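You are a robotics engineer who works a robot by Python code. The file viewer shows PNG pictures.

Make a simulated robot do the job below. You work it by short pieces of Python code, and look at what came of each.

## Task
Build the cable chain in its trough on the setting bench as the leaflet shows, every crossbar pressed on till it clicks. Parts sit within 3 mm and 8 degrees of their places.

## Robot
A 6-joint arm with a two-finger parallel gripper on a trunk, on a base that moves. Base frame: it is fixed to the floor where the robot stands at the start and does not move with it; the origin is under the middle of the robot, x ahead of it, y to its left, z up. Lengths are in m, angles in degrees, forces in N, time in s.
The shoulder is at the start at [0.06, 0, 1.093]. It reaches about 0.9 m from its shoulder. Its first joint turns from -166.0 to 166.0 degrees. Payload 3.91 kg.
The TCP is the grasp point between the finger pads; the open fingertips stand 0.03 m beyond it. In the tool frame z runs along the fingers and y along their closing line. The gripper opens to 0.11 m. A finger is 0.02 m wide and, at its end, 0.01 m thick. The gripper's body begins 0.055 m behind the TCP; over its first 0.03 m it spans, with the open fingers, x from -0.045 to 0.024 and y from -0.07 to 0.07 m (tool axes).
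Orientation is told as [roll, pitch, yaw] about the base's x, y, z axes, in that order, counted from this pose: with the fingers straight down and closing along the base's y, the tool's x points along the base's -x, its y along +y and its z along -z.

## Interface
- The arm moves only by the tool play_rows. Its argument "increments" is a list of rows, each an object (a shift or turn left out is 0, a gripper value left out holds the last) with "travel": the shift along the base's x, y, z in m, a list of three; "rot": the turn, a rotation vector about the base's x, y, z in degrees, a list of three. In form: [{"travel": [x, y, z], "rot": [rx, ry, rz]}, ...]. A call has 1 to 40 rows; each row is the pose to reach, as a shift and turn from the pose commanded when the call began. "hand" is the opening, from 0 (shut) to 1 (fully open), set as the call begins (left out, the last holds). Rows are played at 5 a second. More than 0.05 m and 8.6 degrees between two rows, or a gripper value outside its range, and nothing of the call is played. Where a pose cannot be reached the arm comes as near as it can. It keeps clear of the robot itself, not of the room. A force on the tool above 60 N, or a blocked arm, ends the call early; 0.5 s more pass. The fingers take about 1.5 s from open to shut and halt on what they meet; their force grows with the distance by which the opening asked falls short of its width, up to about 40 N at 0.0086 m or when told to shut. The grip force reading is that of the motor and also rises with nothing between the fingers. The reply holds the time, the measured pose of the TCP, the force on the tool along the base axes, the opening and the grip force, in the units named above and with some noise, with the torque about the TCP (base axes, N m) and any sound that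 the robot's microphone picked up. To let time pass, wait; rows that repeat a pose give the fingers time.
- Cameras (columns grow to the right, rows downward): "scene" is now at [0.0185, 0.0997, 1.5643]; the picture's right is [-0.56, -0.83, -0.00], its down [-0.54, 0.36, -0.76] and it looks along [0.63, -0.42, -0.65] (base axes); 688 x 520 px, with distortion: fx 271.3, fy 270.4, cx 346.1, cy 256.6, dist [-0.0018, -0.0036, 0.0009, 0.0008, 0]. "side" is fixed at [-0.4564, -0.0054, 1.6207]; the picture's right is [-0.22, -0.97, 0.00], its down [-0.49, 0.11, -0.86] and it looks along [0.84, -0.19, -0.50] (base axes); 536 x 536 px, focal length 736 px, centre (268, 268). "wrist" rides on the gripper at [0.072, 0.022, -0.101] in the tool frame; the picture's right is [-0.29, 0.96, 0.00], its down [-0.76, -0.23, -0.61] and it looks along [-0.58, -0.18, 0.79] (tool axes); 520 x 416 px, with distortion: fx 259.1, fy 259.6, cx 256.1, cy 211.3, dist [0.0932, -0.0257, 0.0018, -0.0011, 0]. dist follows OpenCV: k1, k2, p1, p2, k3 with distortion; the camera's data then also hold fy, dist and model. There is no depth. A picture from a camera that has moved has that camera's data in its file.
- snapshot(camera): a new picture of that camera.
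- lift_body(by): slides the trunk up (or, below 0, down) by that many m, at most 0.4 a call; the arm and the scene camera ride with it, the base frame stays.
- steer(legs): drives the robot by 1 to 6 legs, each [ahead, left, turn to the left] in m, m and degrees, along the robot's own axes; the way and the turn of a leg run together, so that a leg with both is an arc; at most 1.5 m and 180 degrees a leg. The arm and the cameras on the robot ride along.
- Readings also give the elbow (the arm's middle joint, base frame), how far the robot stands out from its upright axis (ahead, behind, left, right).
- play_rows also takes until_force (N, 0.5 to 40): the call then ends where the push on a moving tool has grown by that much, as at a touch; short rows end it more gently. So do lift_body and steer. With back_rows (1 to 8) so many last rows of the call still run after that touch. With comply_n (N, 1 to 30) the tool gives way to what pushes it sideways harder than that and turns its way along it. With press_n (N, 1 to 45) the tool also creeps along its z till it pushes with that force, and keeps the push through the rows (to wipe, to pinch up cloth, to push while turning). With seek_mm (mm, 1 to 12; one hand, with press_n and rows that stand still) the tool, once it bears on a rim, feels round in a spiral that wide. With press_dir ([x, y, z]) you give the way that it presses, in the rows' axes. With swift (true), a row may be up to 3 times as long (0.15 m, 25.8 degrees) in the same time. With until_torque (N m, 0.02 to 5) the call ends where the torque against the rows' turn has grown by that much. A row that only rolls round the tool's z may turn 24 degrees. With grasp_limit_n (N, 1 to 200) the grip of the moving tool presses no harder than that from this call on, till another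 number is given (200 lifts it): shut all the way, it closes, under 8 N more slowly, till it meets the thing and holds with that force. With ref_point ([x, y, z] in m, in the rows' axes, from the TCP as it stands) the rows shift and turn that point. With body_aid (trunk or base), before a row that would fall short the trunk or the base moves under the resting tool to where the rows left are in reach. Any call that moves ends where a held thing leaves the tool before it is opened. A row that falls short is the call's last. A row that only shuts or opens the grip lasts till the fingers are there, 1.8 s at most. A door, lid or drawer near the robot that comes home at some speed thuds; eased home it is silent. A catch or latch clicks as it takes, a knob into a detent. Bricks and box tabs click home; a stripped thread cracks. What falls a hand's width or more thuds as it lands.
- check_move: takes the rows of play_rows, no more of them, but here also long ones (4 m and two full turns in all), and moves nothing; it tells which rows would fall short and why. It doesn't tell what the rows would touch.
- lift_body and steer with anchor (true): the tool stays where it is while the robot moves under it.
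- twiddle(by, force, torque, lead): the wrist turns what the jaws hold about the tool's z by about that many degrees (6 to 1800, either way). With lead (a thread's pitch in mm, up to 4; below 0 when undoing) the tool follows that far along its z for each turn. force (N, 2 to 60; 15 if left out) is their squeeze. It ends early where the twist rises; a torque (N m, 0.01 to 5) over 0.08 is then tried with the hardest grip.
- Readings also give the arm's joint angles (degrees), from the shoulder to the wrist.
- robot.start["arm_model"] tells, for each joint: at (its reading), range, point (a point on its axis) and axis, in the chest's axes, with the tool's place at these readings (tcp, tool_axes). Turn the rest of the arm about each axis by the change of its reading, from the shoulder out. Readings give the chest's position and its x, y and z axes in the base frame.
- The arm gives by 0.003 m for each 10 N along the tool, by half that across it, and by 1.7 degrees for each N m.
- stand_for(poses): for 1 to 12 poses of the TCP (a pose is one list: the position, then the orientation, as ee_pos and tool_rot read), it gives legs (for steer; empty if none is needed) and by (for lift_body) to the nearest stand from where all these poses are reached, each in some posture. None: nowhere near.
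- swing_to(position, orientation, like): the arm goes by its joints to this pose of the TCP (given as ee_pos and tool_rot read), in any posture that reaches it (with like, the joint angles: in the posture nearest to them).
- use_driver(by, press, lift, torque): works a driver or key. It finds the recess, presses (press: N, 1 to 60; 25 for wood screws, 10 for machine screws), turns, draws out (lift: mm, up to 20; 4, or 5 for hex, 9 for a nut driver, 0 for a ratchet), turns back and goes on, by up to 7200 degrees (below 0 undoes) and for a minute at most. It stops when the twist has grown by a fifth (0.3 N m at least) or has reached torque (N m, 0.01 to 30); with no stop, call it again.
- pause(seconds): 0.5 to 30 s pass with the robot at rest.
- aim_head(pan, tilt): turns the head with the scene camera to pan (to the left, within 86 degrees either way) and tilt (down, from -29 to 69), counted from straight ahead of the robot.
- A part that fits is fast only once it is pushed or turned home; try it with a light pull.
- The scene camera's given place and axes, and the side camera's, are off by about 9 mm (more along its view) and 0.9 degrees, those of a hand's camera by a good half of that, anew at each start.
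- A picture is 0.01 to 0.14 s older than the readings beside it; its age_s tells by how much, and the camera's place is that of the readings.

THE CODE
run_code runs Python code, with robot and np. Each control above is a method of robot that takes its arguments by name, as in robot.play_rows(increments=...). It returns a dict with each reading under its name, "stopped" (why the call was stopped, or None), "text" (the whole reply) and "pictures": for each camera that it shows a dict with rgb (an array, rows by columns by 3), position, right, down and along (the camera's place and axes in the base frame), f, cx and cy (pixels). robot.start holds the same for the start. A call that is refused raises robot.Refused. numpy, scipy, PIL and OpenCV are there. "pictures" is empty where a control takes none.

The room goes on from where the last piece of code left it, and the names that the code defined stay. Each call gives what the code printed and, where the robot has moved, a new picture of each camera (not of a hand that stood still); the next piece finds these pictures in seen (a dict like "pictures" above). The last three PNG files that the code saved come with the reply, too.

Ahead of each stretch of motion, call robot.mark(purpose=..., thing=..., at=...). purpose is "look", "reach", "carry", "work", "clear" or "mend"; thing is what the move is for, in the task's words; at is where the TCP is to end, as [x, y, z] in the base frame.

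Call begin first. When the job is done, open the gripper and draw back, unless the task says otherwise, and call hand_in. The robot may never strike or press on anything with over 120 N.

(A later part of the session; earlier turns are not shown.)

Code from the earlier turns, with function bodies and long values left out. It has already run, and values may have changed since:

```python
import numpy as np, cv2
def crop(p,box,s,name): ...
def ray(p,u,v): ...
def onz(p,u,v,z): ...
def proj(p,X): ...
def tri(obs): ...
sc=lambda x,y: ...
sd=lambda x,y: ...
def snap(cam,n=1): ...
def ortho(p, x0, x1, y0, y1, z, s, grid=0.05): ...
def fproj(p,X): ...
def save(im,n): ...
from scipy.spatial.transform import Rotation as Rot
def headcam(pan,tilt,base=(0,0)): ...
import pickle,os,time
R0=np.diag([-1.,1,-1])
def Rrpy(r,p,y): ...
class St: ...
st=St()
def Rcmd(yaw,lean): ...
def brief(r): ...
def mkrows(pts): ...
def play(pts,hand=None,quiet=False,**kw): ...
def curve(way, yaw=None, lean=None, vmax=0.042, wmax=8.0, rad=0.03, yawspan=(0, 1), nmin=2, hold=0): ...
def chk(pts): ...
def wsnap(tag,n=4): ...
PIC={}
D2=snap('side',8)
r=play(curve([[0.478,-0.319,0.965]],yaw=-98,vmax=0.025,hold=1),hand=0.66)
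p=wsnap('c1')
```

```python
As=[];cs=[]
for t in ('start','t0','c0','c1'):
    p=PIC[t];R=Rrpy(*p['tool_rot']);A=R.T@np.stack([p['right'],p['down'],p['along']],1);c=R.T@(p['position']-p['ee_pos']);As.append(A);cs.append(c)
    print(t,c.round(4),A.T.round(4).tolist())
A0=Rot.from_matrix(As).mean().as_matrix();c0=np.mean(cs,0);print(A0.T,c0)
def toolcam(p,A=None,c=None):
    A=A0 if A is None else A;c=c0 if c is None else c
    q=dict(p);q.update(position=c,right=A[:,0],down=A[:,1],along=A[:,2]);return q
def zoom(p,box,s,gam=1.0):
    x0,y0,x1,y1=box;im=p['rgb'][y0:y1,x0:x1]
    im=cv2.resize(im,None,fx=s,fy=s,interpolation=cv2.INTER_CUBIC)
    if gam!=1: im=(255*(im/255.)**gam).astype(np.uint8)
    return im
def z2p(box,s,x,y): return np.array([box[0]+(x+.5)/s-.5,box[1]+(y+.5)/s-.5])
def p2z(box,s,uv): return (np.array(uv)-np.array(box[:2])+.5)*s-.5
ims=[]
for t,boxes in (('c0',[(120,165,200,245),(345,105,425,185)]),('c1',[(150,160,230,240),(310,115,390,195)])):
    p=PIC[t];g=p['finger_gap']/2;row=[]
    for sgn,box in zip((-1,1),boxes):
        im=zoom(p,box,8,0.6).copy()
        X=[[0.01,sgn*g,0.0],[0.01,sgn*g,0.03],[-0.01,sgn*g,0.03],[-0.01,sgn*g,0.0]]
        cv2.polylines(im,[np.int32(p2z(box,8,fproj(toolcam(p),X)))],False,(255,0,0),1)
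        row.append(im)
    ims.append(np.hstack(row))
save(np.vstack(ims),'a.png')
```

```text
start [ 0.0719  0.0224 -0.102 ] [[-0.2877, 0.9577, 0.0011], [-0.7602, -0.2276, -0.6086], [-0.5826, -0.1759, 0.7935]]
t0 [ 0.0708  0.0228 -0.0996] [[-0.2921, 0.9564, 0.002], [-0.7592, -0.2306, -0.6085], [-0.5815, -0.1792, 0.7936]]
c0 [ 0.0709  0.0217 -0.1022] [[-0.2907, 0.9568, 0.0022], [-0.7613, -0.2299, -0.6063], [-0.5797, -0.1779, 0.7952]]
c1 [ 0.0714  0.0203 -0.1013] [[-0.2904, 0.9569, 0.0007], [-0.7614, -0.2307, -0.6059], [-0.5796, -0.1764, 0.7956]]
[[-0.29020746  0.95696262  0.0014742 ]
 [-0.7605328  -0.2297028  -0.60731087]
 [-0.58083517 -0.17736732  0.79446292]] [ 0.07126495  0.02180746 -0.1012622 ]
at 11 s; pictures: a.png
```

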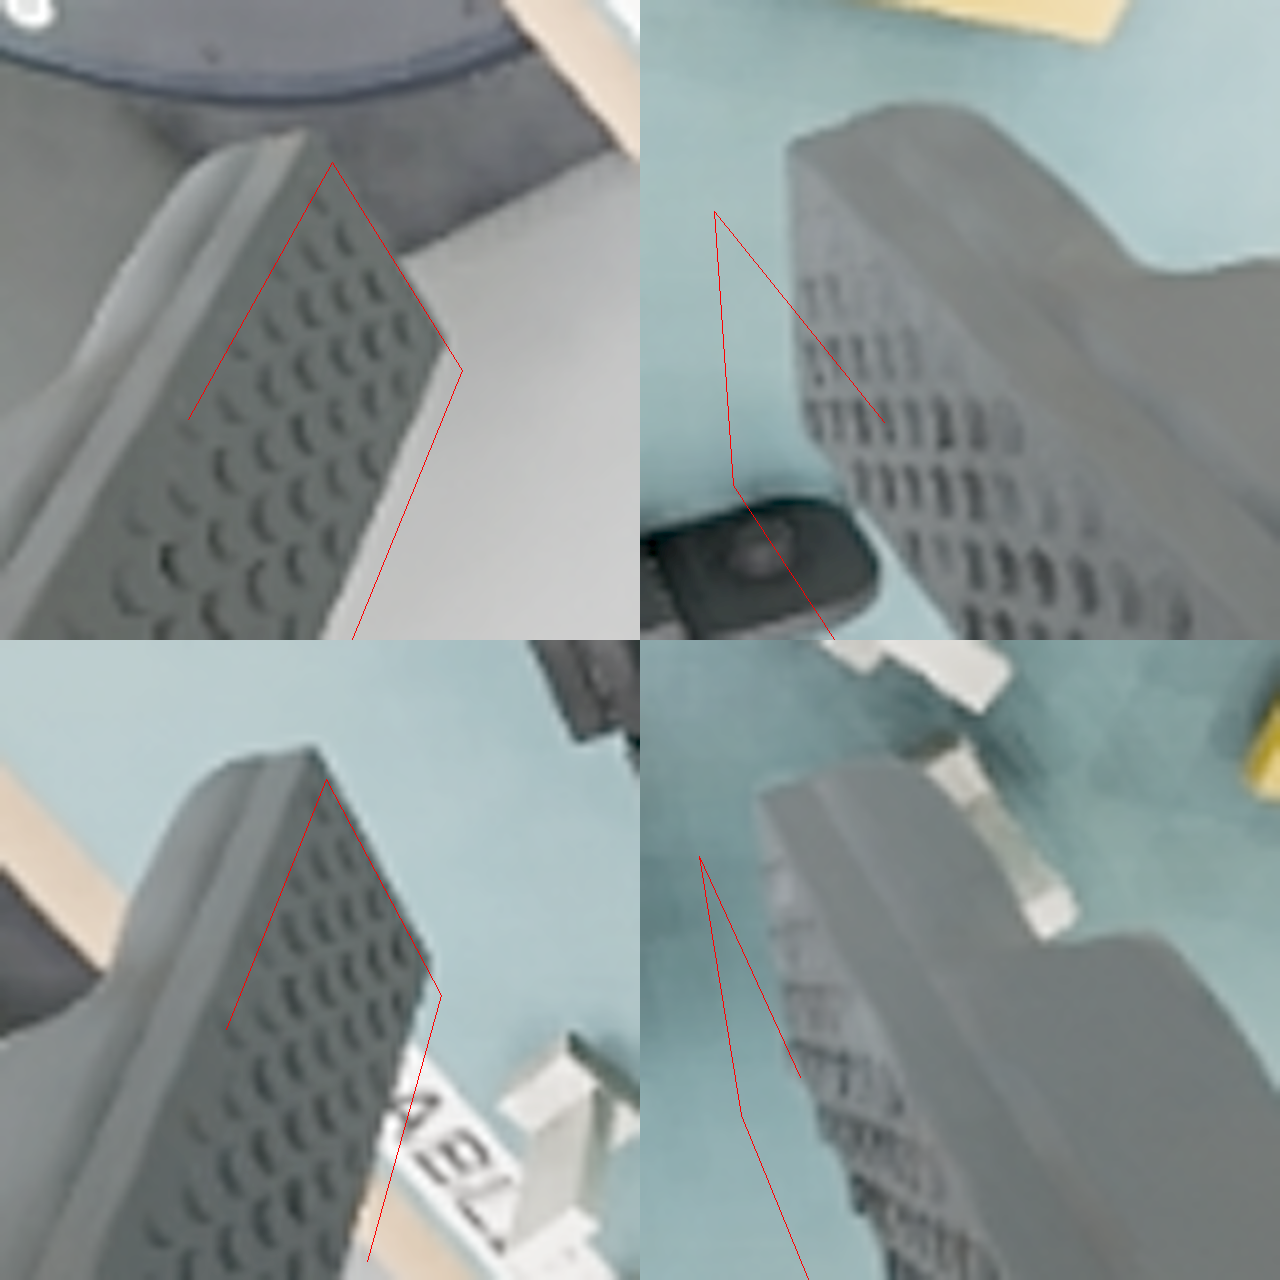

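```python
am=robot.start['arm_model']
def fk(q):
    R=np.eye(3);t=np.zeros(3)
    for i in range(7):
        ax=np.array(am['axis'][i],float)
        if not ax.any(): continue
        Ri=Rot.from_rotvec(ax/np.linalg.norm(ax)*np.radians(q[i]-am['at'][i])).as_matrix();pt=np.array(am['point'][i])
        t=t+R@(pt-Ri@pt);R=R@Ri
    return R@np.array(am['tcp'])+t,R@np.array(am['tool_axes']).T
for t in ('start','t0','c0','c1'):
    p=PIC[t];Rc=np.stack([p['right'],p['down'],p['along']],1);R=Rc@A0.T
    print(t,'cam',p['position'].round(4),'camtcp',(p['position']-R@c0).round(4),Rot.from_matrix(R@R0.T).as_euler('xyz',degrees=True).round(2),'ee',p['ee_pos'],p['tool_rot'])
    x,Rk=fk(p['joint angles']);print('   fk',x.round(4),Rot.from_matrix(Rk@R0.T).as_euler('xyz',degrees=True).round(2))
for i in range(4):
    r=robot.snapshot(camera='wrist');q=r['pictures']['wrist'];print(r['text'],q['position'],q['right'],q['along'])
print(st.last['text']); print(st.last['pictures']['wrist']['position'] if st.last['pictures'] else None)
```

```text
start cam [ 0.0917 -0.3706  1.234 ] camtcp [ 0.1632 -0.392   1.1328] [ 0.1  -0.09  0.15] ee [ 0.1636 -0.3928  1.132 ] [0.1 0.  0. ]
   fk [ 0.1645 -0.3922  0.04  ] [ 0.07  0.04 -0.  ]
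t0 cam [0.4804 0.0421 1.152 ] camtcp [ 0.4474 -0.0245  1.0506] [-5.000e-02  1.300e-01 -9.921e+01] ee [ 0.4467 -0.0239  1.0522] [  0.    0.2 -99.1]
   fk [ 0.4466 -0.0248 -0.0404] [-1.00e-02  1.50e-01 -9.91e+01]
c0 cam [ 0.5147 -0.2545  1.1524] camtcp [ 0.4816 -0.3212  1.0511] [-1.200e-01  8.000e-02 -9.923e+01] ee [ 0.4818 -0.321   1.0502] [ -0.1   0.  -99.2]
   fk [ 0.4466 -0.0248 -0.0404] [-1.00e-02  1.50e-01 -9.91e+01]
c1 cam [ 0.5099 -0.2518  1.0666] camtcp [ 0.4779 -0.3192  0.9654] [-1.200e-01 -1.000e-02 -9.821e+01] ee [ 0.4792 -0.3197  0.9655] [ -0.2  -0.1 -98.2]
   fk [ 0.4426 -0.0229 -0.1264] [-2.000e-01  4.000e-02 -9.807e+01]
taken [ 0.5099 -0.2518  1.0666] [ 0.9057 -0.4239 -0.0035] [-0.2602 -0.5495 -0.794 ]
taken [ 0.5099 -0.2518  1.0666] [ 0.9057 -0.4239 -0.0035] [-0.2602 -0.5495 -0.794 ]
taken [ 0.5099 -0.2518  1.0666] [ 0.9057 -0.4239 -0.0035] [-0.2602 -0.5495 -0.794 ]
taken [ 0.5099 -0.2518  1.0666] [ 0.9057 -0.4239 -0.0035] [-0.2602 -0.5495 -0.794 ]
time_s: 11.2
ee_pos: [0.4792, -0.3197, 0.9655]
tool_rot: [-0.2, -0.1, -98.2]
force: [0.6, -0.6, 0.1]
moment: [-0.02, 0.03, 0.03]
finger_gap: 0.0729
grip_force: 0.0
joint angles: [3.5, 30.4, 0.0, 102.5, 0.1, 47.3, 94.5]
elbow: [0.2528, -0.3101, 1.4204]
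joints allow a turn about the tool's z of: [70.0, -260.0]
trunk travel left (down, up): [-0.533, 0.057]
robot x, y, heading: [0.0317, -0.2978, -0.1]
stands out: [0.502, 0.296, 0.296, 0.296]
chest position: [0.035, -0.2969, 1.0913]
chest axes: [[1.0, -0.0015, -0.0006], [0.0015, 1.0, -0.0004], [0.0006, 0.0004, 1.0]]
head pan, tilt: [-19.9, 40.1]
None
at 11 s; pictures: none, as the robot has not moved
```

```python
src=r'''
import numpy as np, cv2
from scipy.spatial.transform import Rotation as Rot
from scipy.optimize import least_squares
from scipy.ndimage import map_coordinates, spline_filter
from PIL import Image
AX={'y':(0,2,1),'x':(1,2,0),'z':(0,1,2)}
def T(R=None,t=None):
    M=np.eye(4)
    if R is not None: M[:3,:3]=R
    if t is not None: M[:3,3]=t
    return M
def Tv(v): return T(Rot.from_rotvec(np.radians(v[3:6])).as_matrix(),v[:3])   # mm, deg
def Tp(x,y,z,yaw): return Tv([x,y,z,0,0,yaw])
def ap(M,X): return np.asarray(X,float)@M[:3,:3].T+M[:3,3]
inv=np.linalg.inv
def desc(M): return np.r_[M[:3,3],Rot.from_matrix(M[:3,:3]).as_euler('xyz',degrees=True)].round(2)
def box(x0,x1,y0,y1,z0,z1,use=True): return (np.array([[x0,z0],[x1,z0],[x1,z1],[x0,z1]],float),'y',min(y0,y1),max(y0,y1),use)
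def pverts(pr):
    poly,ax,lo,hi=pr[:4];a,b,c=AX[ax];n=len(poly);V=np.zeros((2*n,3))
    V[:n,a]=V[n:,a]=poly[:,0];V[:n,b]=V[n:,b]=poly[:,1];V[:n,c]=lo;V[n:,c]=hi
    return V
def verts(prs): return np.vstack([pverts(p) for p in prs])
def edges(prs):
    E=[];o=0
    for pr in prs:
        poly=pr[0];n=len(poly)
        if pr[4]:
            for i in range(n):
                j=(i+1)%n;E+=[(o+i,o+j),(o+n+i,o+n+j),(o+i,o+n+i)]
        o+=2*n
    return np.array(E,int).reshape(-1,2)
def inpoly(poly,x,y):
    ins=np.zeros(x.shape,bool);n=len(poly)
    for i in range(n):
        x1,y1=poly[i];x2,y2=poly[(i+1)%n]
        if y1==y2: continue
        ins^=((y1>y)!=(y2>y))&(x<(x2-x1)*(y-y1)/(y2-y1)+x1)
    return ins
def cast(objs,D):
    # objs: list of (prisms, M cam<-obj); D rays in the camera frame (unit). gives range, normal
    N=len(D);tb=np.full(N,1e9);nb=np.zeros((N,3))
    for prs,M in objs:
        Mi=inv(M);o=Mi[:3,3];d=D@Mi[:3,:3].T;d=np.where(np.abs(d)<1e-12,1e-12,d)
        for pr in prs:
            poly,ax,lo,hi=pr[:4];a,b,c=AX[ax]
            mn=np.zeros(3);mx=np.zeros(3);mn[[a,b]]=poly.min(0);mx[[a,b]]=poly.max(0);mn[c]=lo;mx[c]=hi
            t1=(mn-1e-6-o)/d;t2=(mx+1e-6-o)/d
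            idx=np.nonzero(np.minimum(t1,t2).max(1)<=np.maximum(t1,t2).min(1))[0]
            if not len(idx): continue
            dd=d[idx]
            for h in(lo,hi):
                t=(h-o[c])/dd[:,c];k=(t>0)&(t<tb[idx])&inpoly(poly,o[a]+t*dd[:,a],o[b]+t*dd[:,b])
                n=np.zeros(3);n[c]=1;tb[idx[k]]=t[k];nb[idx[k]]=M[:3,:3]@n
            for i in range(len(poly)):
                p,q=poly[i],poly[(i+1)%len(poly)];e=q-p;L=np.hypot(*e)
                if L<1e-9: continue
                n2=np.array([e[1],-e[0]])/L;den=dd[:,a]*n2[0]+dd[:,b]*n2[1];den=np.where(np.abs(den)<1e-12,1e-12,den)
                t=((p[0]-o[a])*n2[0]+(p[1]-o[b])*n2[1])/den
                s=((o[a]+t*dd[:,a]-p[0])*e[0]+(o[b]+t*dd[:,b]-p[1])*e[1])/L**2;h=o[c]+t*dd[:,c]
                k=(t>0)&(t<tb[idx])&(s>=0)&(s<=1)&(h>=lo)&(h<=hi)
                n=np.zeros(3);n[a],n[b]=n2;tb[idx[k]]=t[k];nb[idx[k]]=M[:3,:3]@n
    return tb,nb
def cproj(p,C):
    z=np.maximum(C[:,2],1e-3);x=C[:,0]/z;y=C[:,1]/z
    k1,k2,p1,p2,k3=p.get('dist',np.zeros(5));r2=x*x+y*y;rc=np.minimum(r2,2.5);g=1+k1*rc+k2*rc*rc
    return np.stack([p['f']*(x*g+2*p1*x*y+p2*(r2+2*x*x))+p['cx'],p.get('fy',p['f'])*(y*g+p1*(r2+2*y*y)+2*p2*x*y)+p['cy']],1)
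def crays(p,uv):
    uv=np.atleast_2d(np.array(uv,float));f=np.array([p['f'],p.get('fy',p['f'])]);n=(uv-[p['cx'],p['cy']])/f
    for i in range(12): n=n+0.9*(uv-cproj(p,np.c_[n,np.ones(len(n))]))/f
    D=np.c_[n,np.ones(len(n))];return D/np.linalg.norm(D,axis=1)[:,None]
def sample(p,objs,k,step=1.2,clear=1.3,mask=None):
    # visible, clean edge samples of object k
    prs,M=objs[k];V=ap(M,verts(prs));E=edges(prs);uv=cproj(p,V);I=[];F=[]
    for i,(a,b) in enumerate(E):
        if min(V[a,2],V[b,2])<5: continue
        L=np.linalg.norm(uv[a]-uv[b])
        if L<0.8: continue
        n=min(max(1,int(L/step)),400);I+=[i]*n;F+=list((np.arange(n)+.5)/n)
    if not I: return None
    I=np.array(I);F=np.array(F);A=E[I,0];B=E[I,1];C=V[A]*(1-F[:,None])+V[B]*F[:,None];u=cproj(p,C)
    tg=cproj(p,C+(V[B]-V[A])*1e-3)-u;tg/=np.linalg.norm(tg,axis=1)[:,None]+1e-15;nr=np.c_[-tg[:,1],tg[:,0]]
    H,W=p['rgb'].shape[:2];ok=(u[:,0]>3)&(u[:,0]<W-4)&(u[:,1]>3)&(u[:,1]<H-4)
    if mask is not None: ok&=mask[np.clip(u[:,1].round().astype(int),0,H-1),np.clip(u[:,0].round().astype(int),0,W-1)]
    A,B,F,C,u,nr=[x[ok] for x in(A,B,F,C,u,nr)]
    if not len(A): return None
    rg=np.linalg.norm(C,axis=1);offs=[-clear,-.1,.1,clear];n=len(A)
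    D=crays(p,np.vstack([u+o*nr for o in offs]));t,nb=cast(objs,D);X=(D*t[:,None]).reshape(4,n,3);t=t.reshape(4,n);nb=nb.reshape(4,n,3)
    vis=(t[1]>rg-1.0)&(t[2]>rg-1.0)&(np.minimum(np.abs(t[1]-rg),np.abs(t[2]-rg))<1.0)
    def same(i,j,c=0.9,dd=0.5):
        bg=(t[i]>1e8)&(t[j]>1e8)
        return bg|((t[i]<1e8)&(t[j]<1e8)&(np.abs((nb[i]*nb[j]).sum(1))>c)&(np.abs(((X[i]-X[j])*nb[i]).sum(1))<dd))
    vis&=~same(1,2,0.8,0.3);clean=same(0,1)&same(2,3);sil=(t[1]>1e8)|(t[2]>1e8)
    return dict(A=A[vis],B=B[vis],F=F[vis],u=u[vis],n=nr[vis],clean=clean[vis],sil=sil[vis],X=ap(inv(M),C[vis]))
def coef(p):
    if '_c' not in p: p['_c']=[spline_filter(p['rgb'][...,i].astype(float),3) for i in range(3)]
    return p['_c']
def measure(p,u,n,rng=2.0):
    s=np.arange(-rng-.75,rng+.76,.25);tg=np.c_[n[:,1],-n[:,0]];prof=0
    for dt in(-.8,0,.8):
        q=u[:,None]+s[None,:,None]*n[:,None]+dt*tg[:,None]
        prof=prof+np.stack([map_coordinates(c,[q[...,1],q[...,0]],order=3,prefilter=False,mode='nearest') for c in coef(p)],-1)/3
    g=np.linalg.norm(prof[:,4:]-prof[:,:-4],axis=-1)/np.sqrt(3);s=s[2:-2]
    pk=(g[:,1:-1]>=g[:,:-2])&(g[:,1:-1]>g[:,2:]);sc=np.where(pk,g[:,1:-1]*np.exp(-.5*(s[1:-1]/(rng*.8))**2),0);i=sc.argmax(1)+1;r=np.arange(len(u))
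    a,b,c=g[r,i-1],g[r,i],g[r,i+1];d=s[i]+.25*.5*(a-c)/np.minimum(a-2*b+c,-1e-9)
    b=np.where(sc.max(1)>0,b,0);return np.where(b>0,d,0),b
def spts(prs,M,S):
    V=verts(prs);return ap(M,V[S['A']]*(1-S['F'][:,None])+V[S['B']]*S['F'][:,None])
def fit(scene,x0,rngs=(4,2.5,1.5,1.2),prior=None,gmin=5,step=1.2,verbose=True,sel=None,clear=1.3):
    # scene(x) -> list of (picture, objs, indices to fit, mask)
    x=np.array(x0,float)
    for rng in rngs:
        data=[]
        for vi,(p,objs,ks,mask) in enumerate(scene(x)):
            for k in ks:
                S=sample(p,objs,k,step,clear,mask)
                if S is None or not len(S['A']): continue
                d,g=measure(p,S['u'],S['n'],rng);ok=S['clean']&(g>gmin)
                if sel is not None: ok&=sel(vi,k,S)
                S={a:b[ok] for a,b in S.items()};S['m']=S['u']+d[ok,None]*S['n'];S['w']=np.sqrt(np.minimum(g[ok]/25,1));data.append((vi,k,S))
        def res(x,parts=False):
            sc=scene(x);out=[]
            for vi,k,S in data:
                p,objs=sc[vi][:2];out.append(((cproj(p,spts(*objs[k],S))-S['m'])*S['n']).sum(1)*S['w'])
            if parts: return out
            c=max(.25,rng/6);e=np.concatenate(out);e=np.sign(e)*c*np.sqrt(np.log1p((e/c)**2))
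            return np.r_[e,prior(x)] if prior else e
        def jac(x):
            f=res(x);J=np.zeros((len(f),len(x)))
            for i in range(len(x)):
                y=x.copy();y[i]+=1e-3;J[:,i]=(res(y)-f)/1e-3
            return J
        o=least_squares(res,x,jac=jac,max_nfev=12);x=o.x
    out=res(x,True);sd=np.sqrt(np.diag(np.linalg.pinv(o.jac.T@o.jac)))*0.6
    if verbose: print('fit:',' '.join('v%dk%d n%d %.2f'%(vi,k,len(e),np.sqrt(np.mean(e**2)) if len(e) else 0) for (vi,k,S),e in zip(data,out)))
    fit.data=data;fit.out=out
    return x,sd
def overlay(p,objs,ks=None,bx=None,s=None,gam=0.7,mask=None,cols=((255,0,0),(0,255,0),(255,255,0),(0,255,255),(255,0,255)),size=1100,pad=10):
    ks=range(len(objs)) if ks is None else ks;Ss=[sample(p,objs,k,0.6,1.3,mask) for k in ks];H,W=p['rgb'].shape[:2]
    if bx is None:
        U=np.vstack([S['u'] for S in Ss if S is not None and len(S['u'])]);bx=(max(0,int(U[:,0].min()-pad)),max(0,int(U[:,1].min()-pad)),min(W,int(U[:,0].max()+pad)),min(H,int(U[:,1].max()+pad)))
    if s is None: s=max(2,min(14,int(size/max(bx[2]-bx[0],bx[3]-bx[1]))))
    im=cv2.resize(p['rgb'][bx[1]:bx[3],bx[0]:bx[2]],None,fx=s,fy=s,interpolation=cv2.INTER_CUBIC);im=(255*(im/255.)**gam).astype(np.uint8)
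    for i,S in enumerate(Ss):
        if S is None: continue
        for q in (S['u']-bx[:2]+.5)*s-.5: cv2.circle(im,(int(round(q[0]*8)),int(round(q[1]*8))),6,cols[i%len(cols)],-1,cv2.LINE_AA,3)
    overlay.bx=bx;overlay.s=s
    return im
def tile(ims,horiz=True):
    k=0 if horiz else 1;m=max(i.shape[k] for i in ims)
    return np.concatenate([np.pad(i,[(0,m-i.shape[0]) if horiz else (0,4),(0,4) if horiz else (0,m-i.shape[1]),(0,0)]) for i in ims],1-k)
'''
open('ef.py','w').write(src); exec(src)
# body mask of the wrist picture
MB=np.zeros((416,520),np.uint8); cv2.fillPoly(MB,[np.int32([[0,0],[520,0],[520,198],[470,206],[380,227],[260,251],[170,273],[80,289],[40,292],[0,330]])],1); MB=MB>0
TC0=T(A0,c0*1000)   # tool <- camera as stated
def pads(g,w=10,tip=30,t=3): return [box(-w,w,g/2,g/2+t,-40,tip),box(-w,w,-g/2-t,-g/2,-40,tip)]
clicks={'c0':[((120,165),[(303,130),(448,345)]),((345,105),[(150,148),(165,425)])],'c1':[((150,160),[(312,107),(432,318)]),((310,115),[(117,153),(158,420)])]}
def rs(x):
    o=[]
    for t,cl in clicks.items():
        g=PIC[t]['finger_gap']*500
        for sg,(b,cc) in zip((-1,1),cl):
            X=ap(inv(TC0@Tv(x)),[[10,sg*g,30],[-10,sg*g,30]]);o.append((cproj(PIC[t],X)-[z2p(b,8,*c) for c in cc]).ravel())
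    return np.r_[np.concatenate(o),x[3:6]/0.5*.5]
o=least_squares(rs,np.zeros(6));print(o.x.round(2),o.fun.round(1));xh=o.x
def scF(x): return [(PIC[t],[(pads(PIC[t]['finger_gap']*1000+x[7],x[6]),inv(TC0@Tv(x)))],[0],MB) for t in('start','t0','c0','c1')]
def selF(vi,k,S):
    g=PIC[('start','t0','c0','c1')[vi]]['finger_gap']*500
    return np.abs(S['X'][:,1])<g+0.8
x,sd=fit(scF,np.r_[xh,10,0],rngs=(2.5,1.5,1.2),sel=selF,prior=lambda x:np.r_[x[3:6]/0.5*.5,(x[6]-10)/.3*.5,x[7]/.5*.5]);print(x.round(2),sd.round(2),desc(TC0@Tv(x)));xF=x
s_=scF(x);save(tile([overlay(*s_[i][:2],bx=(110,105,430,290),s=4) for i in(2,3)],False),'a.png')
```

```text
[-2.37 -0.44  8.12 -0.89  0.38  0.28] [ 0.3 -0.4 -0.2  0.2  0.3 -1.4 -0.2  0.9  0.2 -1.   0.5  1.3 -0.3 -0.3
 -0.6  1.1 -0.9  0.4  0.3]
fit: v0k0 n399 0.25 v1k0 n357 0.17 v2k0 n365 0.17 v3k0 n359 0.26
[-0.82  1.56  5.68 -0.39 -0.17  0.25  9.79  1.49] [0.12 0.12 0.21 0.05 0.04 0.03 0.02 0.15] [ 6.7010e+01  1.9650e+01 -9.7700e+01 -3.7780e+01 -6.0000e-02  1.0717e+02]
at 11 s; pictures: a.png
```

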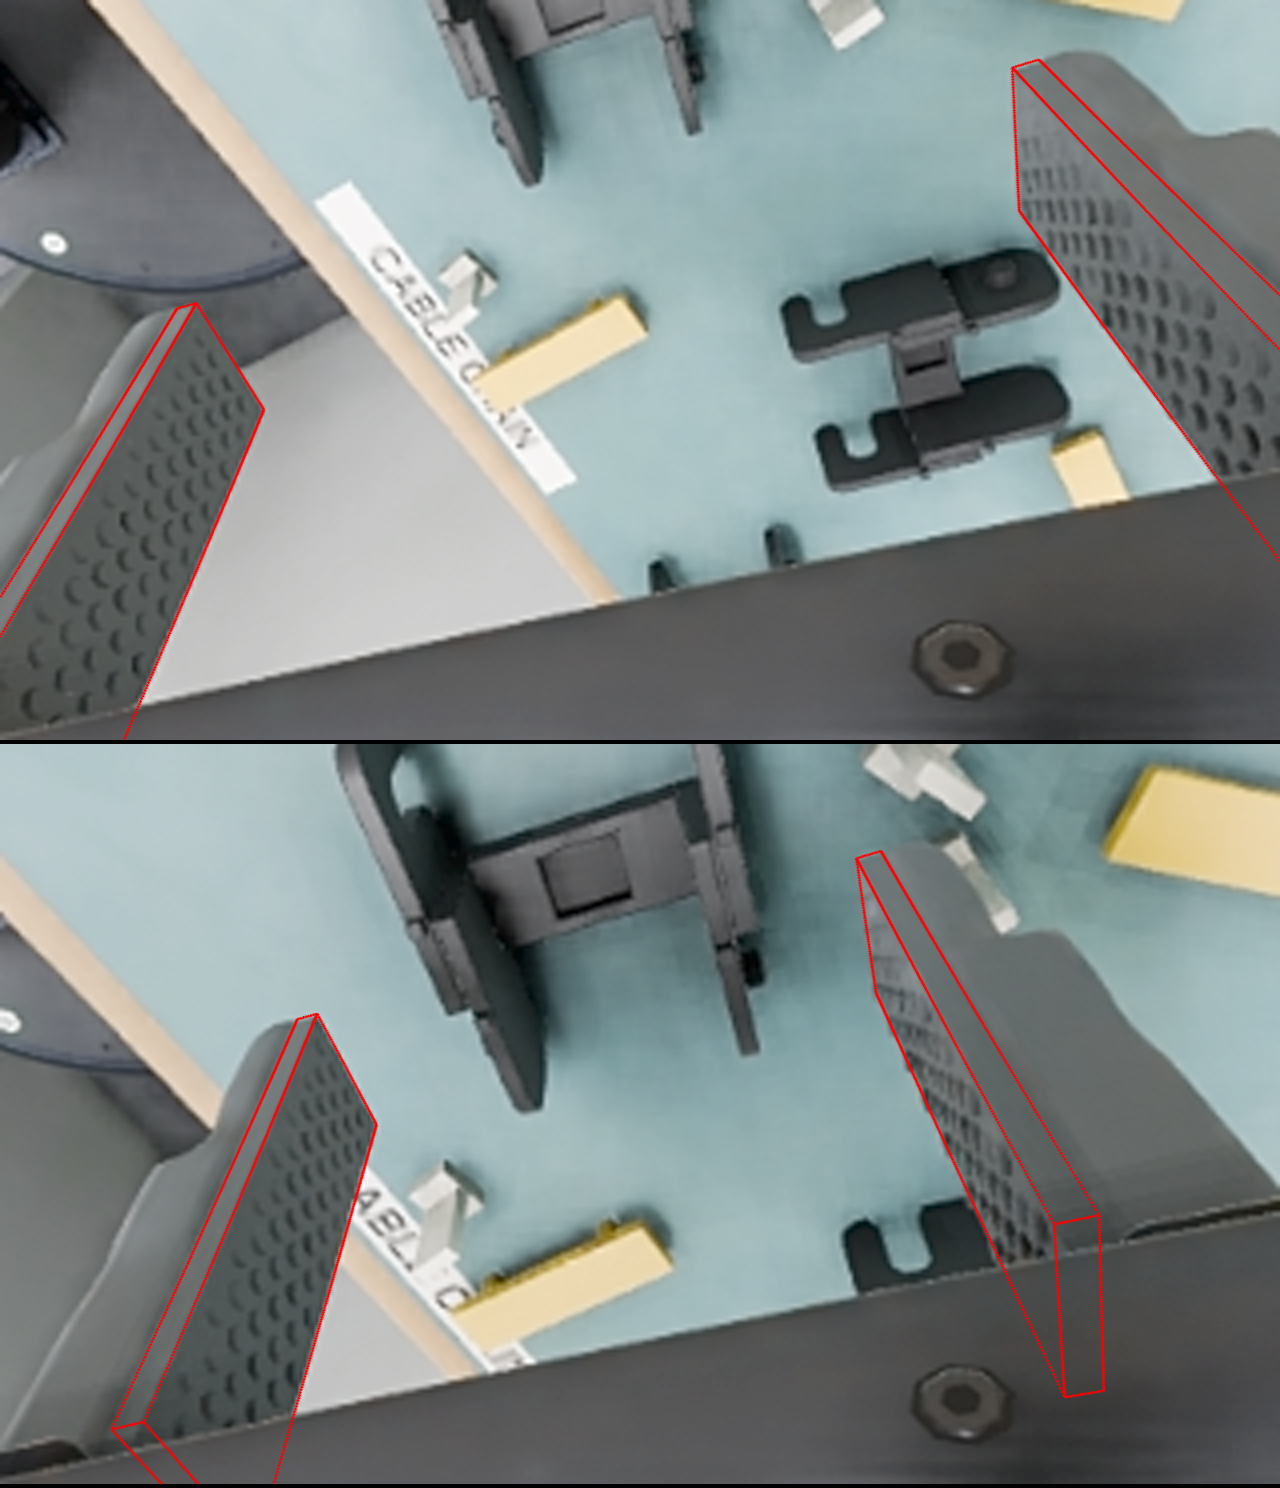

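```python
np.set_printoptions(suppress=True,linewidth=170)
TC=TC0@Tv(xF)
def tcp_of(p):
    Rc=np.stack([p['right'],p['down'],p['along']],1)@A0.T;Re=Rrpy(*p['tool_rot'])
    R=Rot.from_matrix([Rc,Re]).mean().as_matrix()
    return T(R,500*(p['position']-Rc@c0+p['ee_pos']))
def arc(cx,cz,r,a0,a1,n): 
    a=np.radians(np.linspace(a0,a1,n));return [[cx+r*np.cos(t),cz+r*np.sin(t)] for t in a]
LD=dict(H=30,Wo=27,t=3,g=0.5,Lh=37,Lp=37,a=9,a2=9,hp=23,sw=4.5,zc=15,rh=6,rp=10,bx=8,bh=5,px=6,py=7.5,pd=3,pr=4,nub=1.5,rb=2,ch=1.5)
def hookpoly(d,xend):
    H=d['H'];Lh=d['Lh'];hp=d['hp'];sw=d['sw'];ch=d['ch']
    return np.array([[xend,0],[xend,H]]+arc(-Lh+d['rh'],H-d['rh'],d['rh'],90,180,5)+arc(-Lh+d['rb'],d['rb'],d['rb'],180,270,3)+[[-hp-sw-ch,0],[-hp-sw,ch*1.5]]+arc(-hp,d['zc'],sw,180,0,7)+[[-hp+sw,ch*1.5],[-hp+sw+ch,0]],float)
def link(d=None):
    d=LD if d is None else d;H=d['H'];Wo=d['Wo'];t=d['t'];Wi=Wo-t-d['g'];rp=d['rp'];Lp=d['Lp']
    pin=np.array([[-d['a2'],0]]+arc(Lp-rp,rp,rp,-90,0,6)+arc(Lp-rp,H-rp,rp,0,90,6)+[[-d['a2'],H]],float)
    cyl=np.array(arc(d['hp'],d['zc'],d['pr'],0,330,12));o=[]
    for s in(1,-1):
        o+=[(hookpoly(d,d['a']),'y',min(s*Wo,s*(Wo-t)),max(s*Wo,s*(Wo-t)),True),(pin,'y',min(s*Wi,s*(Wi-t)),max(s*Wi,s*(Wi-t)),True),(cyl,'y',min(s*Wi,s*Wo),max(s*Wi,s*Wo),True)]
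        o+=[box(-d['a2'],d['a'],s*Wi,s*(Wo-t),0,H,False)]
        o+=[box(-d['bx'],d['bx'],s*d['py'],s*(Wi-t),0,d['bh'])]
        o+=[box(s*d['px'],s*d['bx'],-d['py'],d['py'],0,d['bh'])]
    o+=[box(-d['px'],d['px'],-d['py'],d['py'],0,d['bh']-d['pd'])]
    return o
ZM=875.
def camW(p,dv=None):
    M=tcp_of(p)
    if dv is not None: M=M@Tv(dv)
    return inv(M@TC)
LC=Tp(478,-318,ZM,-98);LDp=Tp(528,-467,ZM,-3)
ims=[overlay(PIC['c1'],[(link(),camW(PIC['c1'])@LC)],size=800),overlay(PIC['c0'],[(link(),camW(PIC['c0'])@LC)],size=800)]
save(tile(ims),'a.png');save(overlay(PIC['c0'],[(link(),camW(PIC['c0'])@LDp)]),'b.png')
```

```text
at 11 s; pictures: a.png, b.png
```

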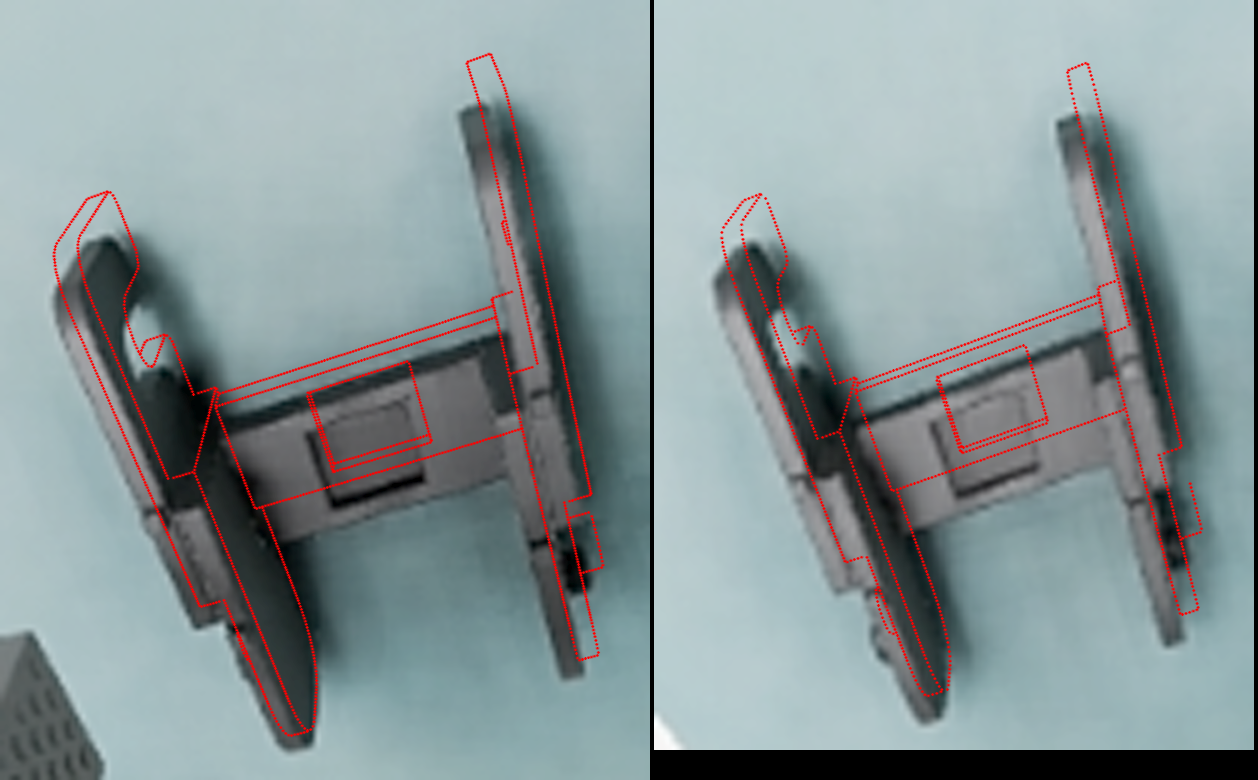

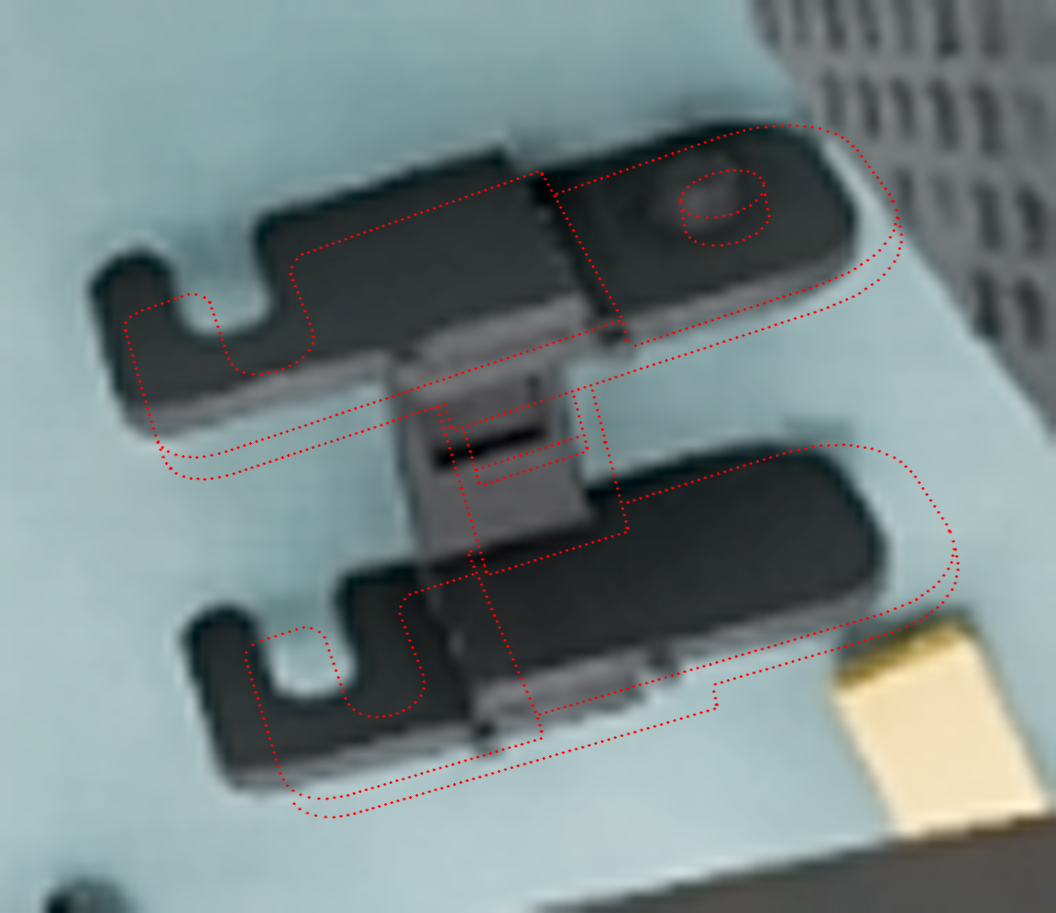

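```python
src2=r'''
def gradmaps(p,sig=0.8):
    k='_g%g'%sig
    if k not in p:
        im=cv2.GaussianBlur(p['rgb'].astype(np.float32),(0,0),sig);p[k]=(cv2.Sobel(im,cv2.CV_32F,1,0,ksize=3)/8,cv2.Sobel(im,cv2.CV_32F,0,1,ksize=3)/8)
    return p[k]
def coarse(p,prs,CW,pose,rx=8,ry=8,ra=6,dx=0.8,da=1.5,others=(),mask=None,cap=15,rz=0):
    # pose=(x,y,z,yaw) in the frame that CW maps from
    gx,gy=gradmaps(p);H,W=gx.shape[:2];best=(-1,None)
    sh=np.array([(a,b,c) for a in np.arange(-rx,rx+.01,dx) for b in np.arange(-ry,ry+.01,dx) for c in np.arange(-rz,rz+.01,1.0)])
    for a in np.arange(-ra,ra+.01,da):
        M=CW@Tp(*pose[:3],pose[3]+a);S=sample(p,[(prs,M)]+list(others),0,2.0,1.3,mask);C=ap(M,S['X']);n=S['n'];w=np.where(S['sil'],1,.5)
        uv=cproj(p,(C[None]+(sh@CW[:3,:3].T)[:,None]).reshape(-1,3)).astype(np.float32).reshape(len(sh),-1,2)
        g=cv2.remap(gx,uv,None,cv2.INTER_LINEAR)*n[None,:,0,None]+cv2.remap(gy,uv,None,cv2.INTER_LINEAR)*n[None,:,1,None]
        sc=(np.minimum(np.linalg.norm(g,axis=-1)/1.732,cap)*w).sum(1)/w.sum();i=sc.argmax()
        if sc[i]>best[0]: best=(sc[i],np.r_[np.array(pose[:3])+sh[i],pose[3]+a])
    coarse.score=best[0]
    return best[1]
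'''
open('ef.py','a').write(src2);exec(src2)
pc=coarse(PIC['c1'],link(),camW(PIC['c1']),(477,-322,ZM,-98),rx=5,ry=5,ra=3);pd_=coarse(PIC['c0'],link(),camW(PIC['c0']),(524,-465,ZM,-3),rx=8,ry=8);print(pc,pd_)
keys=['H','Wo','t','g','Lh','Lp','a','a2','hp','sw','zc','rh','rp','bx','bh','px','py','pd','pr','rb']
L0=dict(LD);sg=np.array([2,1,.5,.2,2,2,2,2,1,.5,1,2,2,1,1,1,1,1,.5,2])
def scL(x):
    d=dict(L0);d.update(zip(keys,x[13:]));m=link(d);C0=camW(PIC['c0'],x[7:13]);C1=camW(PIC['c1'])
    MC=Tp(x[0],x[1],x[6],x[2]);MD=Tp(x[3],x[4],x[6],x[5])
    return [(PIC['c1'],[(m,C1@MC)],[0],MB),(PIC['c0'],[(m,C0@MC),(m,C0@MD)],[0,1],MB)]
x0=np.r_[pc[[0,1,3]],pd_[[0,1,3]],ZM,np.zeros(6),[L0[k] for k in keys]]
x,sd=fit(scL,x0,rngs=(3,2,1.5,1.2,1.2),prior=lambda x:np.r_[x[7:10]/.6,x[10:13]/.1,(x[13:]-x0[13:])/sg]*.6)
print(x[:13].round(2),sd[:13].round(2));print({k:(round(v,2),round(s,2)) for k,v,s in zip(keys,x[13:].tolist(),sd[13:].tolist())});xL=x
s_=scL(x);save(overlay(*s_[0][:2]),'a.png');save(overlay(*s_[1][:2],ks=[1]),'b.png')
```

```text
[ 475.2 -321.4  875.   -98. ] [ 524.  -461.8  875.    -7.5]
fit: v0k0 n646 0.29 v1k0 n428 0.33 v1k1 n403 0.22
[ 474.74 -323.42  -97.82  525.61 -463.89   -7.26  871.07    0.25    1.04    0.65   -0.02    0.06   -0.01] [0.27 0.54 0.07 0.28 1.57 0.17 1.54 0.23 0.24 0.56 0.08 0.08 0.08]
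{'H': (30.95, 0.29), 'Wo': (27.74, 0.22), 't': (3.62, 0.06), 'g': (0.6, 0.07), 'Lh': (37.85, 0.32), 'Lp': (36.44, 0.36), 'a': (8.02, 0.18), 'a2': (8.89, 0.15), 'hp': (24.18, 0.23), 'sw': (4.6, 0.12), 'zc': (15.31, 0.42), 'rh': (5.85, 0.66), 'rp': (10.58, 0.66), 'bx': (8.86, 0.09), 'bh': (7.25, 0.23), 'px': (6.62, 0.1), 'py': (7.89, 0.16), 'pd': (4.36, 0.33), 'pr': (3.85, 0.39), 'rb': (4.27, 0.71)}
at 11 s; pictures: a.png, b.png
```

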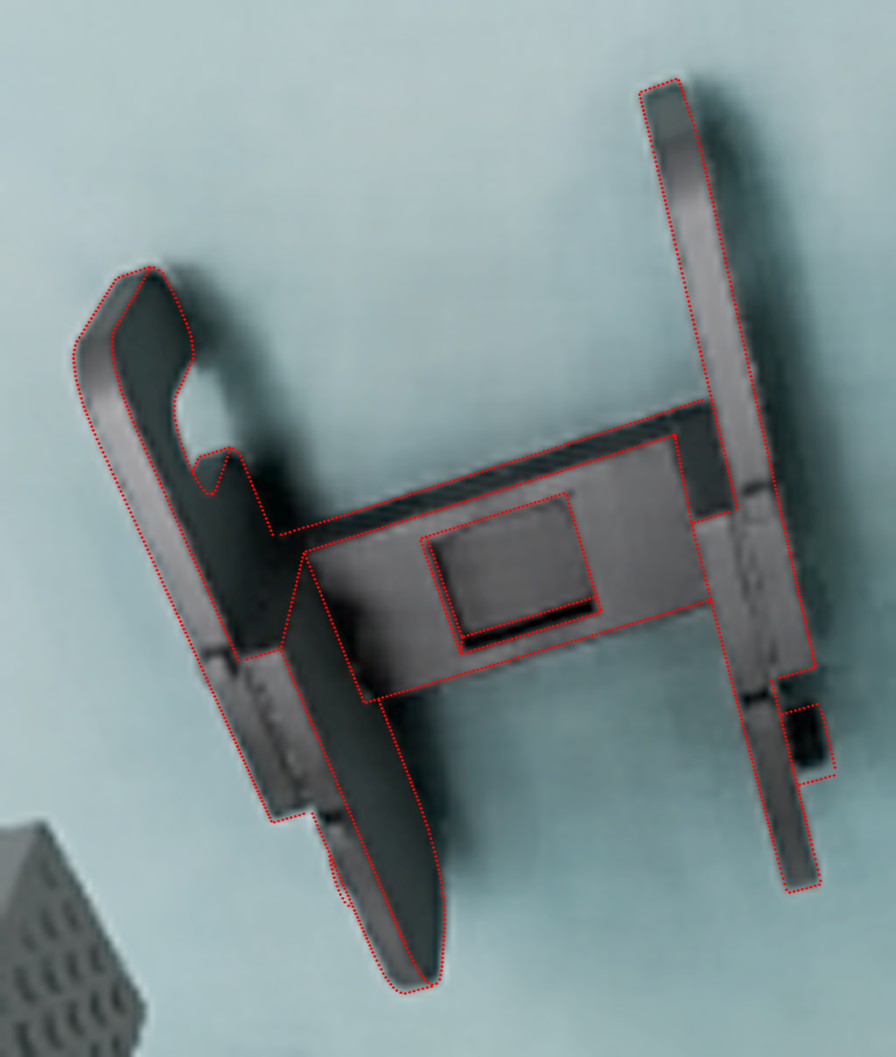

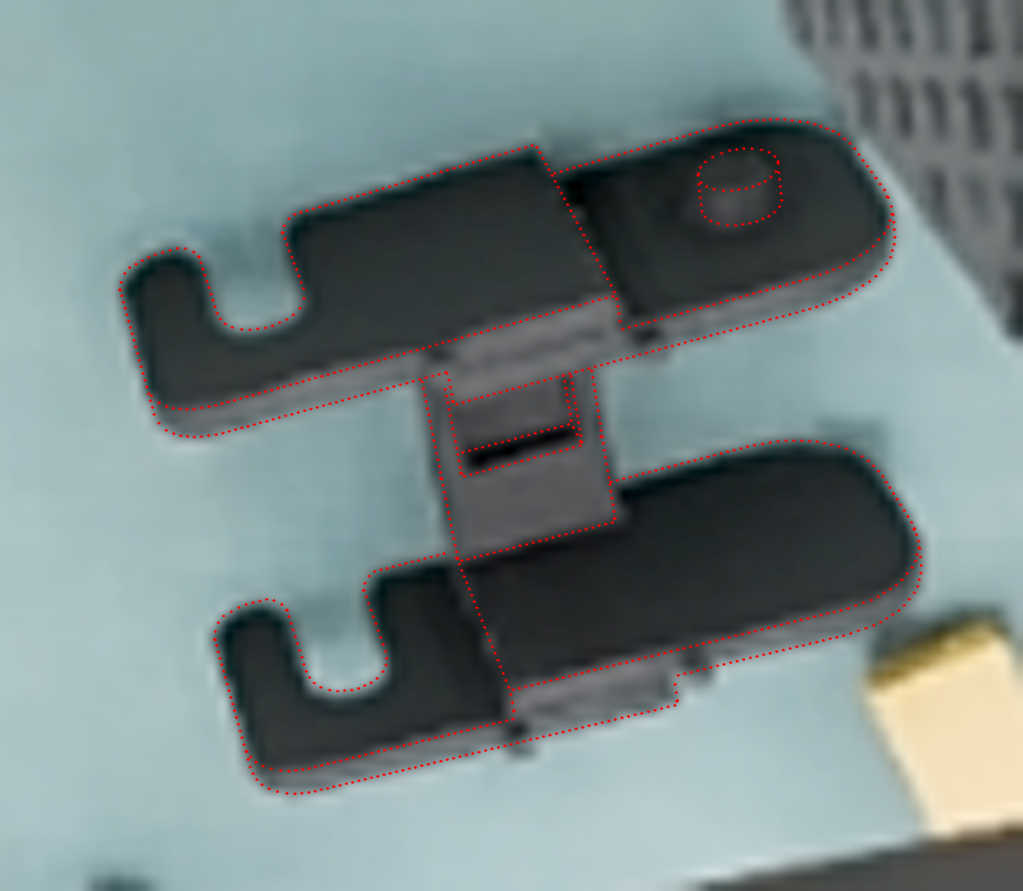

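```python
LD.update(zip(keys,xL[13:]));ZM=871.
def yaw_of(M): return Rot.from_matrix(M[:3,:3]@R0.T).as_euler('xyz',degrees=True)[2]
def wrap(a): return (a+180)%360-180
def cmd_for(p,pos_mm,yaw):
    # commanded pose that brings the TCP from where picture p was taken to this world pose
    M=tcp_of(p);return st.p+(np.array(pos_mm)-M[:3,3])/1000,st.yaw+wrap(yaw-yaw_of(M))
for t in('c0','c1'): PIC[t]['cmd']={'c0':(np.array([0.4818,-0.321,1.0502]),-99.1),'c1':(np.array([0.478,-0.319,0.965]),-98)}[t]
MC=Tp(xL[0],xL[1],ZM,xL[2]);g=ap(MC,[-8,0,41]);pos,yw=cmd_for(PIC['c1'],g,xL[2]);print(g,pos,yw)
robot.mark(purpose="reach",thing="first chain link",at=pos.round(4).tolist())
r=play(curve([[pos[0],pos[1],0.945],pos],yaw=yw,vmax=0.014,rad=0.01,yawspan=(0,.5),hold=1),hand=0.61)
def wsnap(tag,n=4):
    rs=[robot.snapshot(camera='wrist') for i in range(n)]
    ps=[r['pictures']['wrist'] for r in rs]; p=dict(ps[-1])
    p['rgb']=np.clip(np.mean([q['rgb'].astype(float) for q in ps],0)+.5,0,255).astype(np.uint8)
    for k in('ee_pos','tool_rot','finger_gap','joint angles','chest position','chest axes'): p[k]=np.array(st.last[k])
    p['cmd']=(st.p.copy(),st.yaw,st.lean.copy());p['tag']=tag; pickle.dump(p,open('pic_%s.pkl'%tag,'wb'));PIC[tag]=p; return p
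p=wsnap('c2')
save(overlay(p,[(link(),camW(p)@MC),(pads(p['finger_gap']*1000+1.5),inv(TC))],mask=MB),'a.png')
```

```text
[ 475.82890727 -315.49323373  912.        ] [ 0.47526795 -0.31503649  0.91155275] -97.61379163003278
time_s: 13.0 | ee_pos: [0.4761, -0.3154, 0.9126] | tool_rot: [-0.3, -0.1, -97.6] | force: [0.0, -0.2, -0.6] | moment: [0.01, 0.0, 0.01] | finger_gap: 0.0669 | grip_force: 0.0 | joint angles: [2.9, 37.3, 0.0, 104.4, 0.0, 38.5, 94.7] | joints allow a turn about the tool's z of: [70.0, -260.0]
at 13 s; pictures: scene, wrist, side, a.png
```

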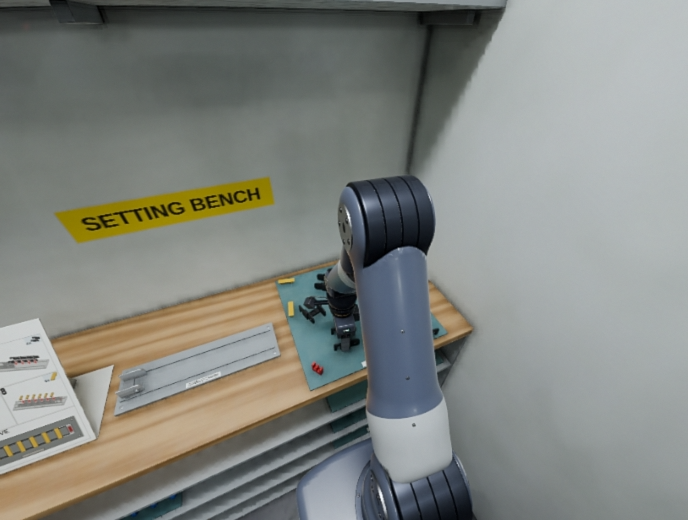

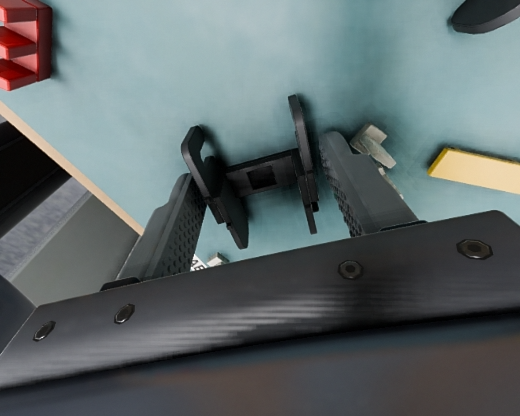

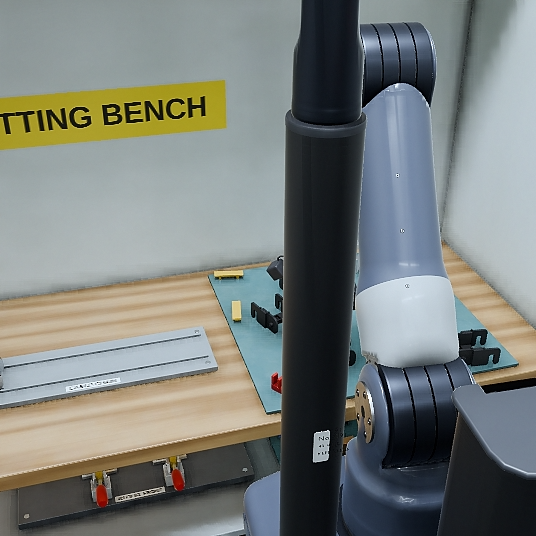

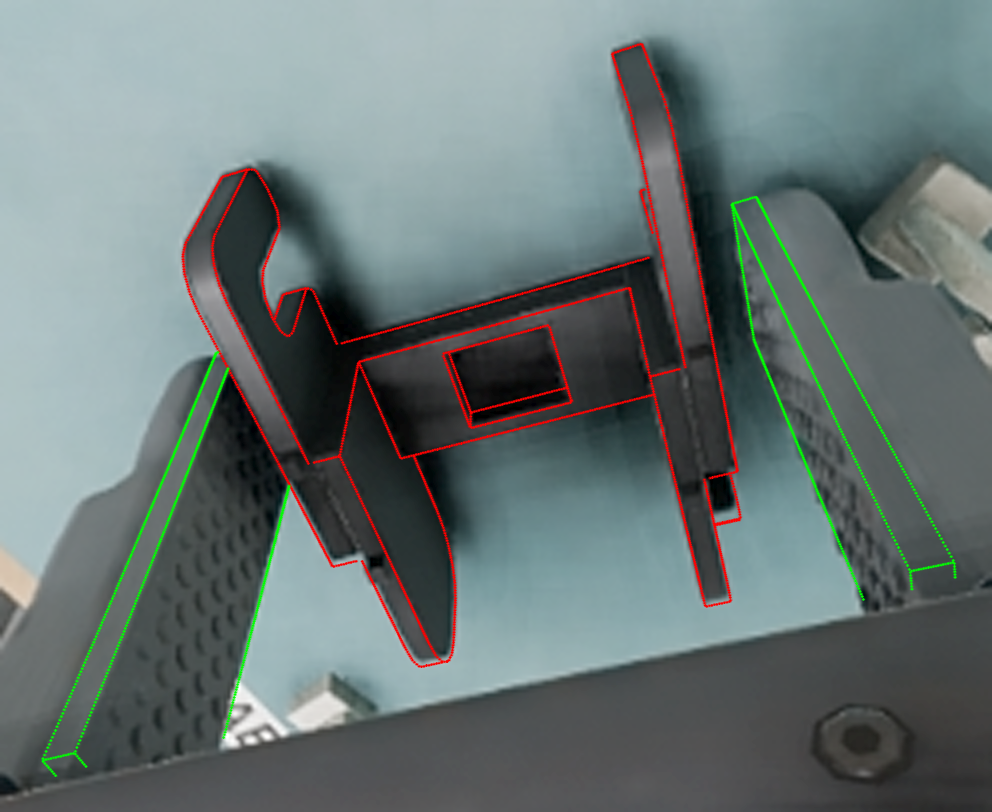

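```python
def here(n=1): return [(st.p.copy(),st.yaw,st.lean.copy())]*n
r=play(here(1),hand=0,grasp_limit_n=30)
p=wsnap('c3')
save(overlay(p,[(link(),camW(p)@MC),(pads(p['finger_gap']*1000+1.5),inv(TC))],mask=MB),'a.png')
```

```text
time_s: 14.1 | ee_pos: [0.4764, -0.3157, 0.9123] | tool_rot: [-0.3, 0.4, -97.8] | force: [-0.6, 0.3, -0.7] | mean force: [-0.08, -0.12, 0.35] | moment: [-0.03, -0.02, -0.05] | finger_gap: 0.0561 | grip_force: 26.8 | joint angles: [3.1, 37.4, 0.0, 104.4, 0.7, 38.5, 94.1] | joints allow a turn about the tool's z of: [70.0, -260.0]
at 14 s; pictures: scene, wrist, side, a.png
```

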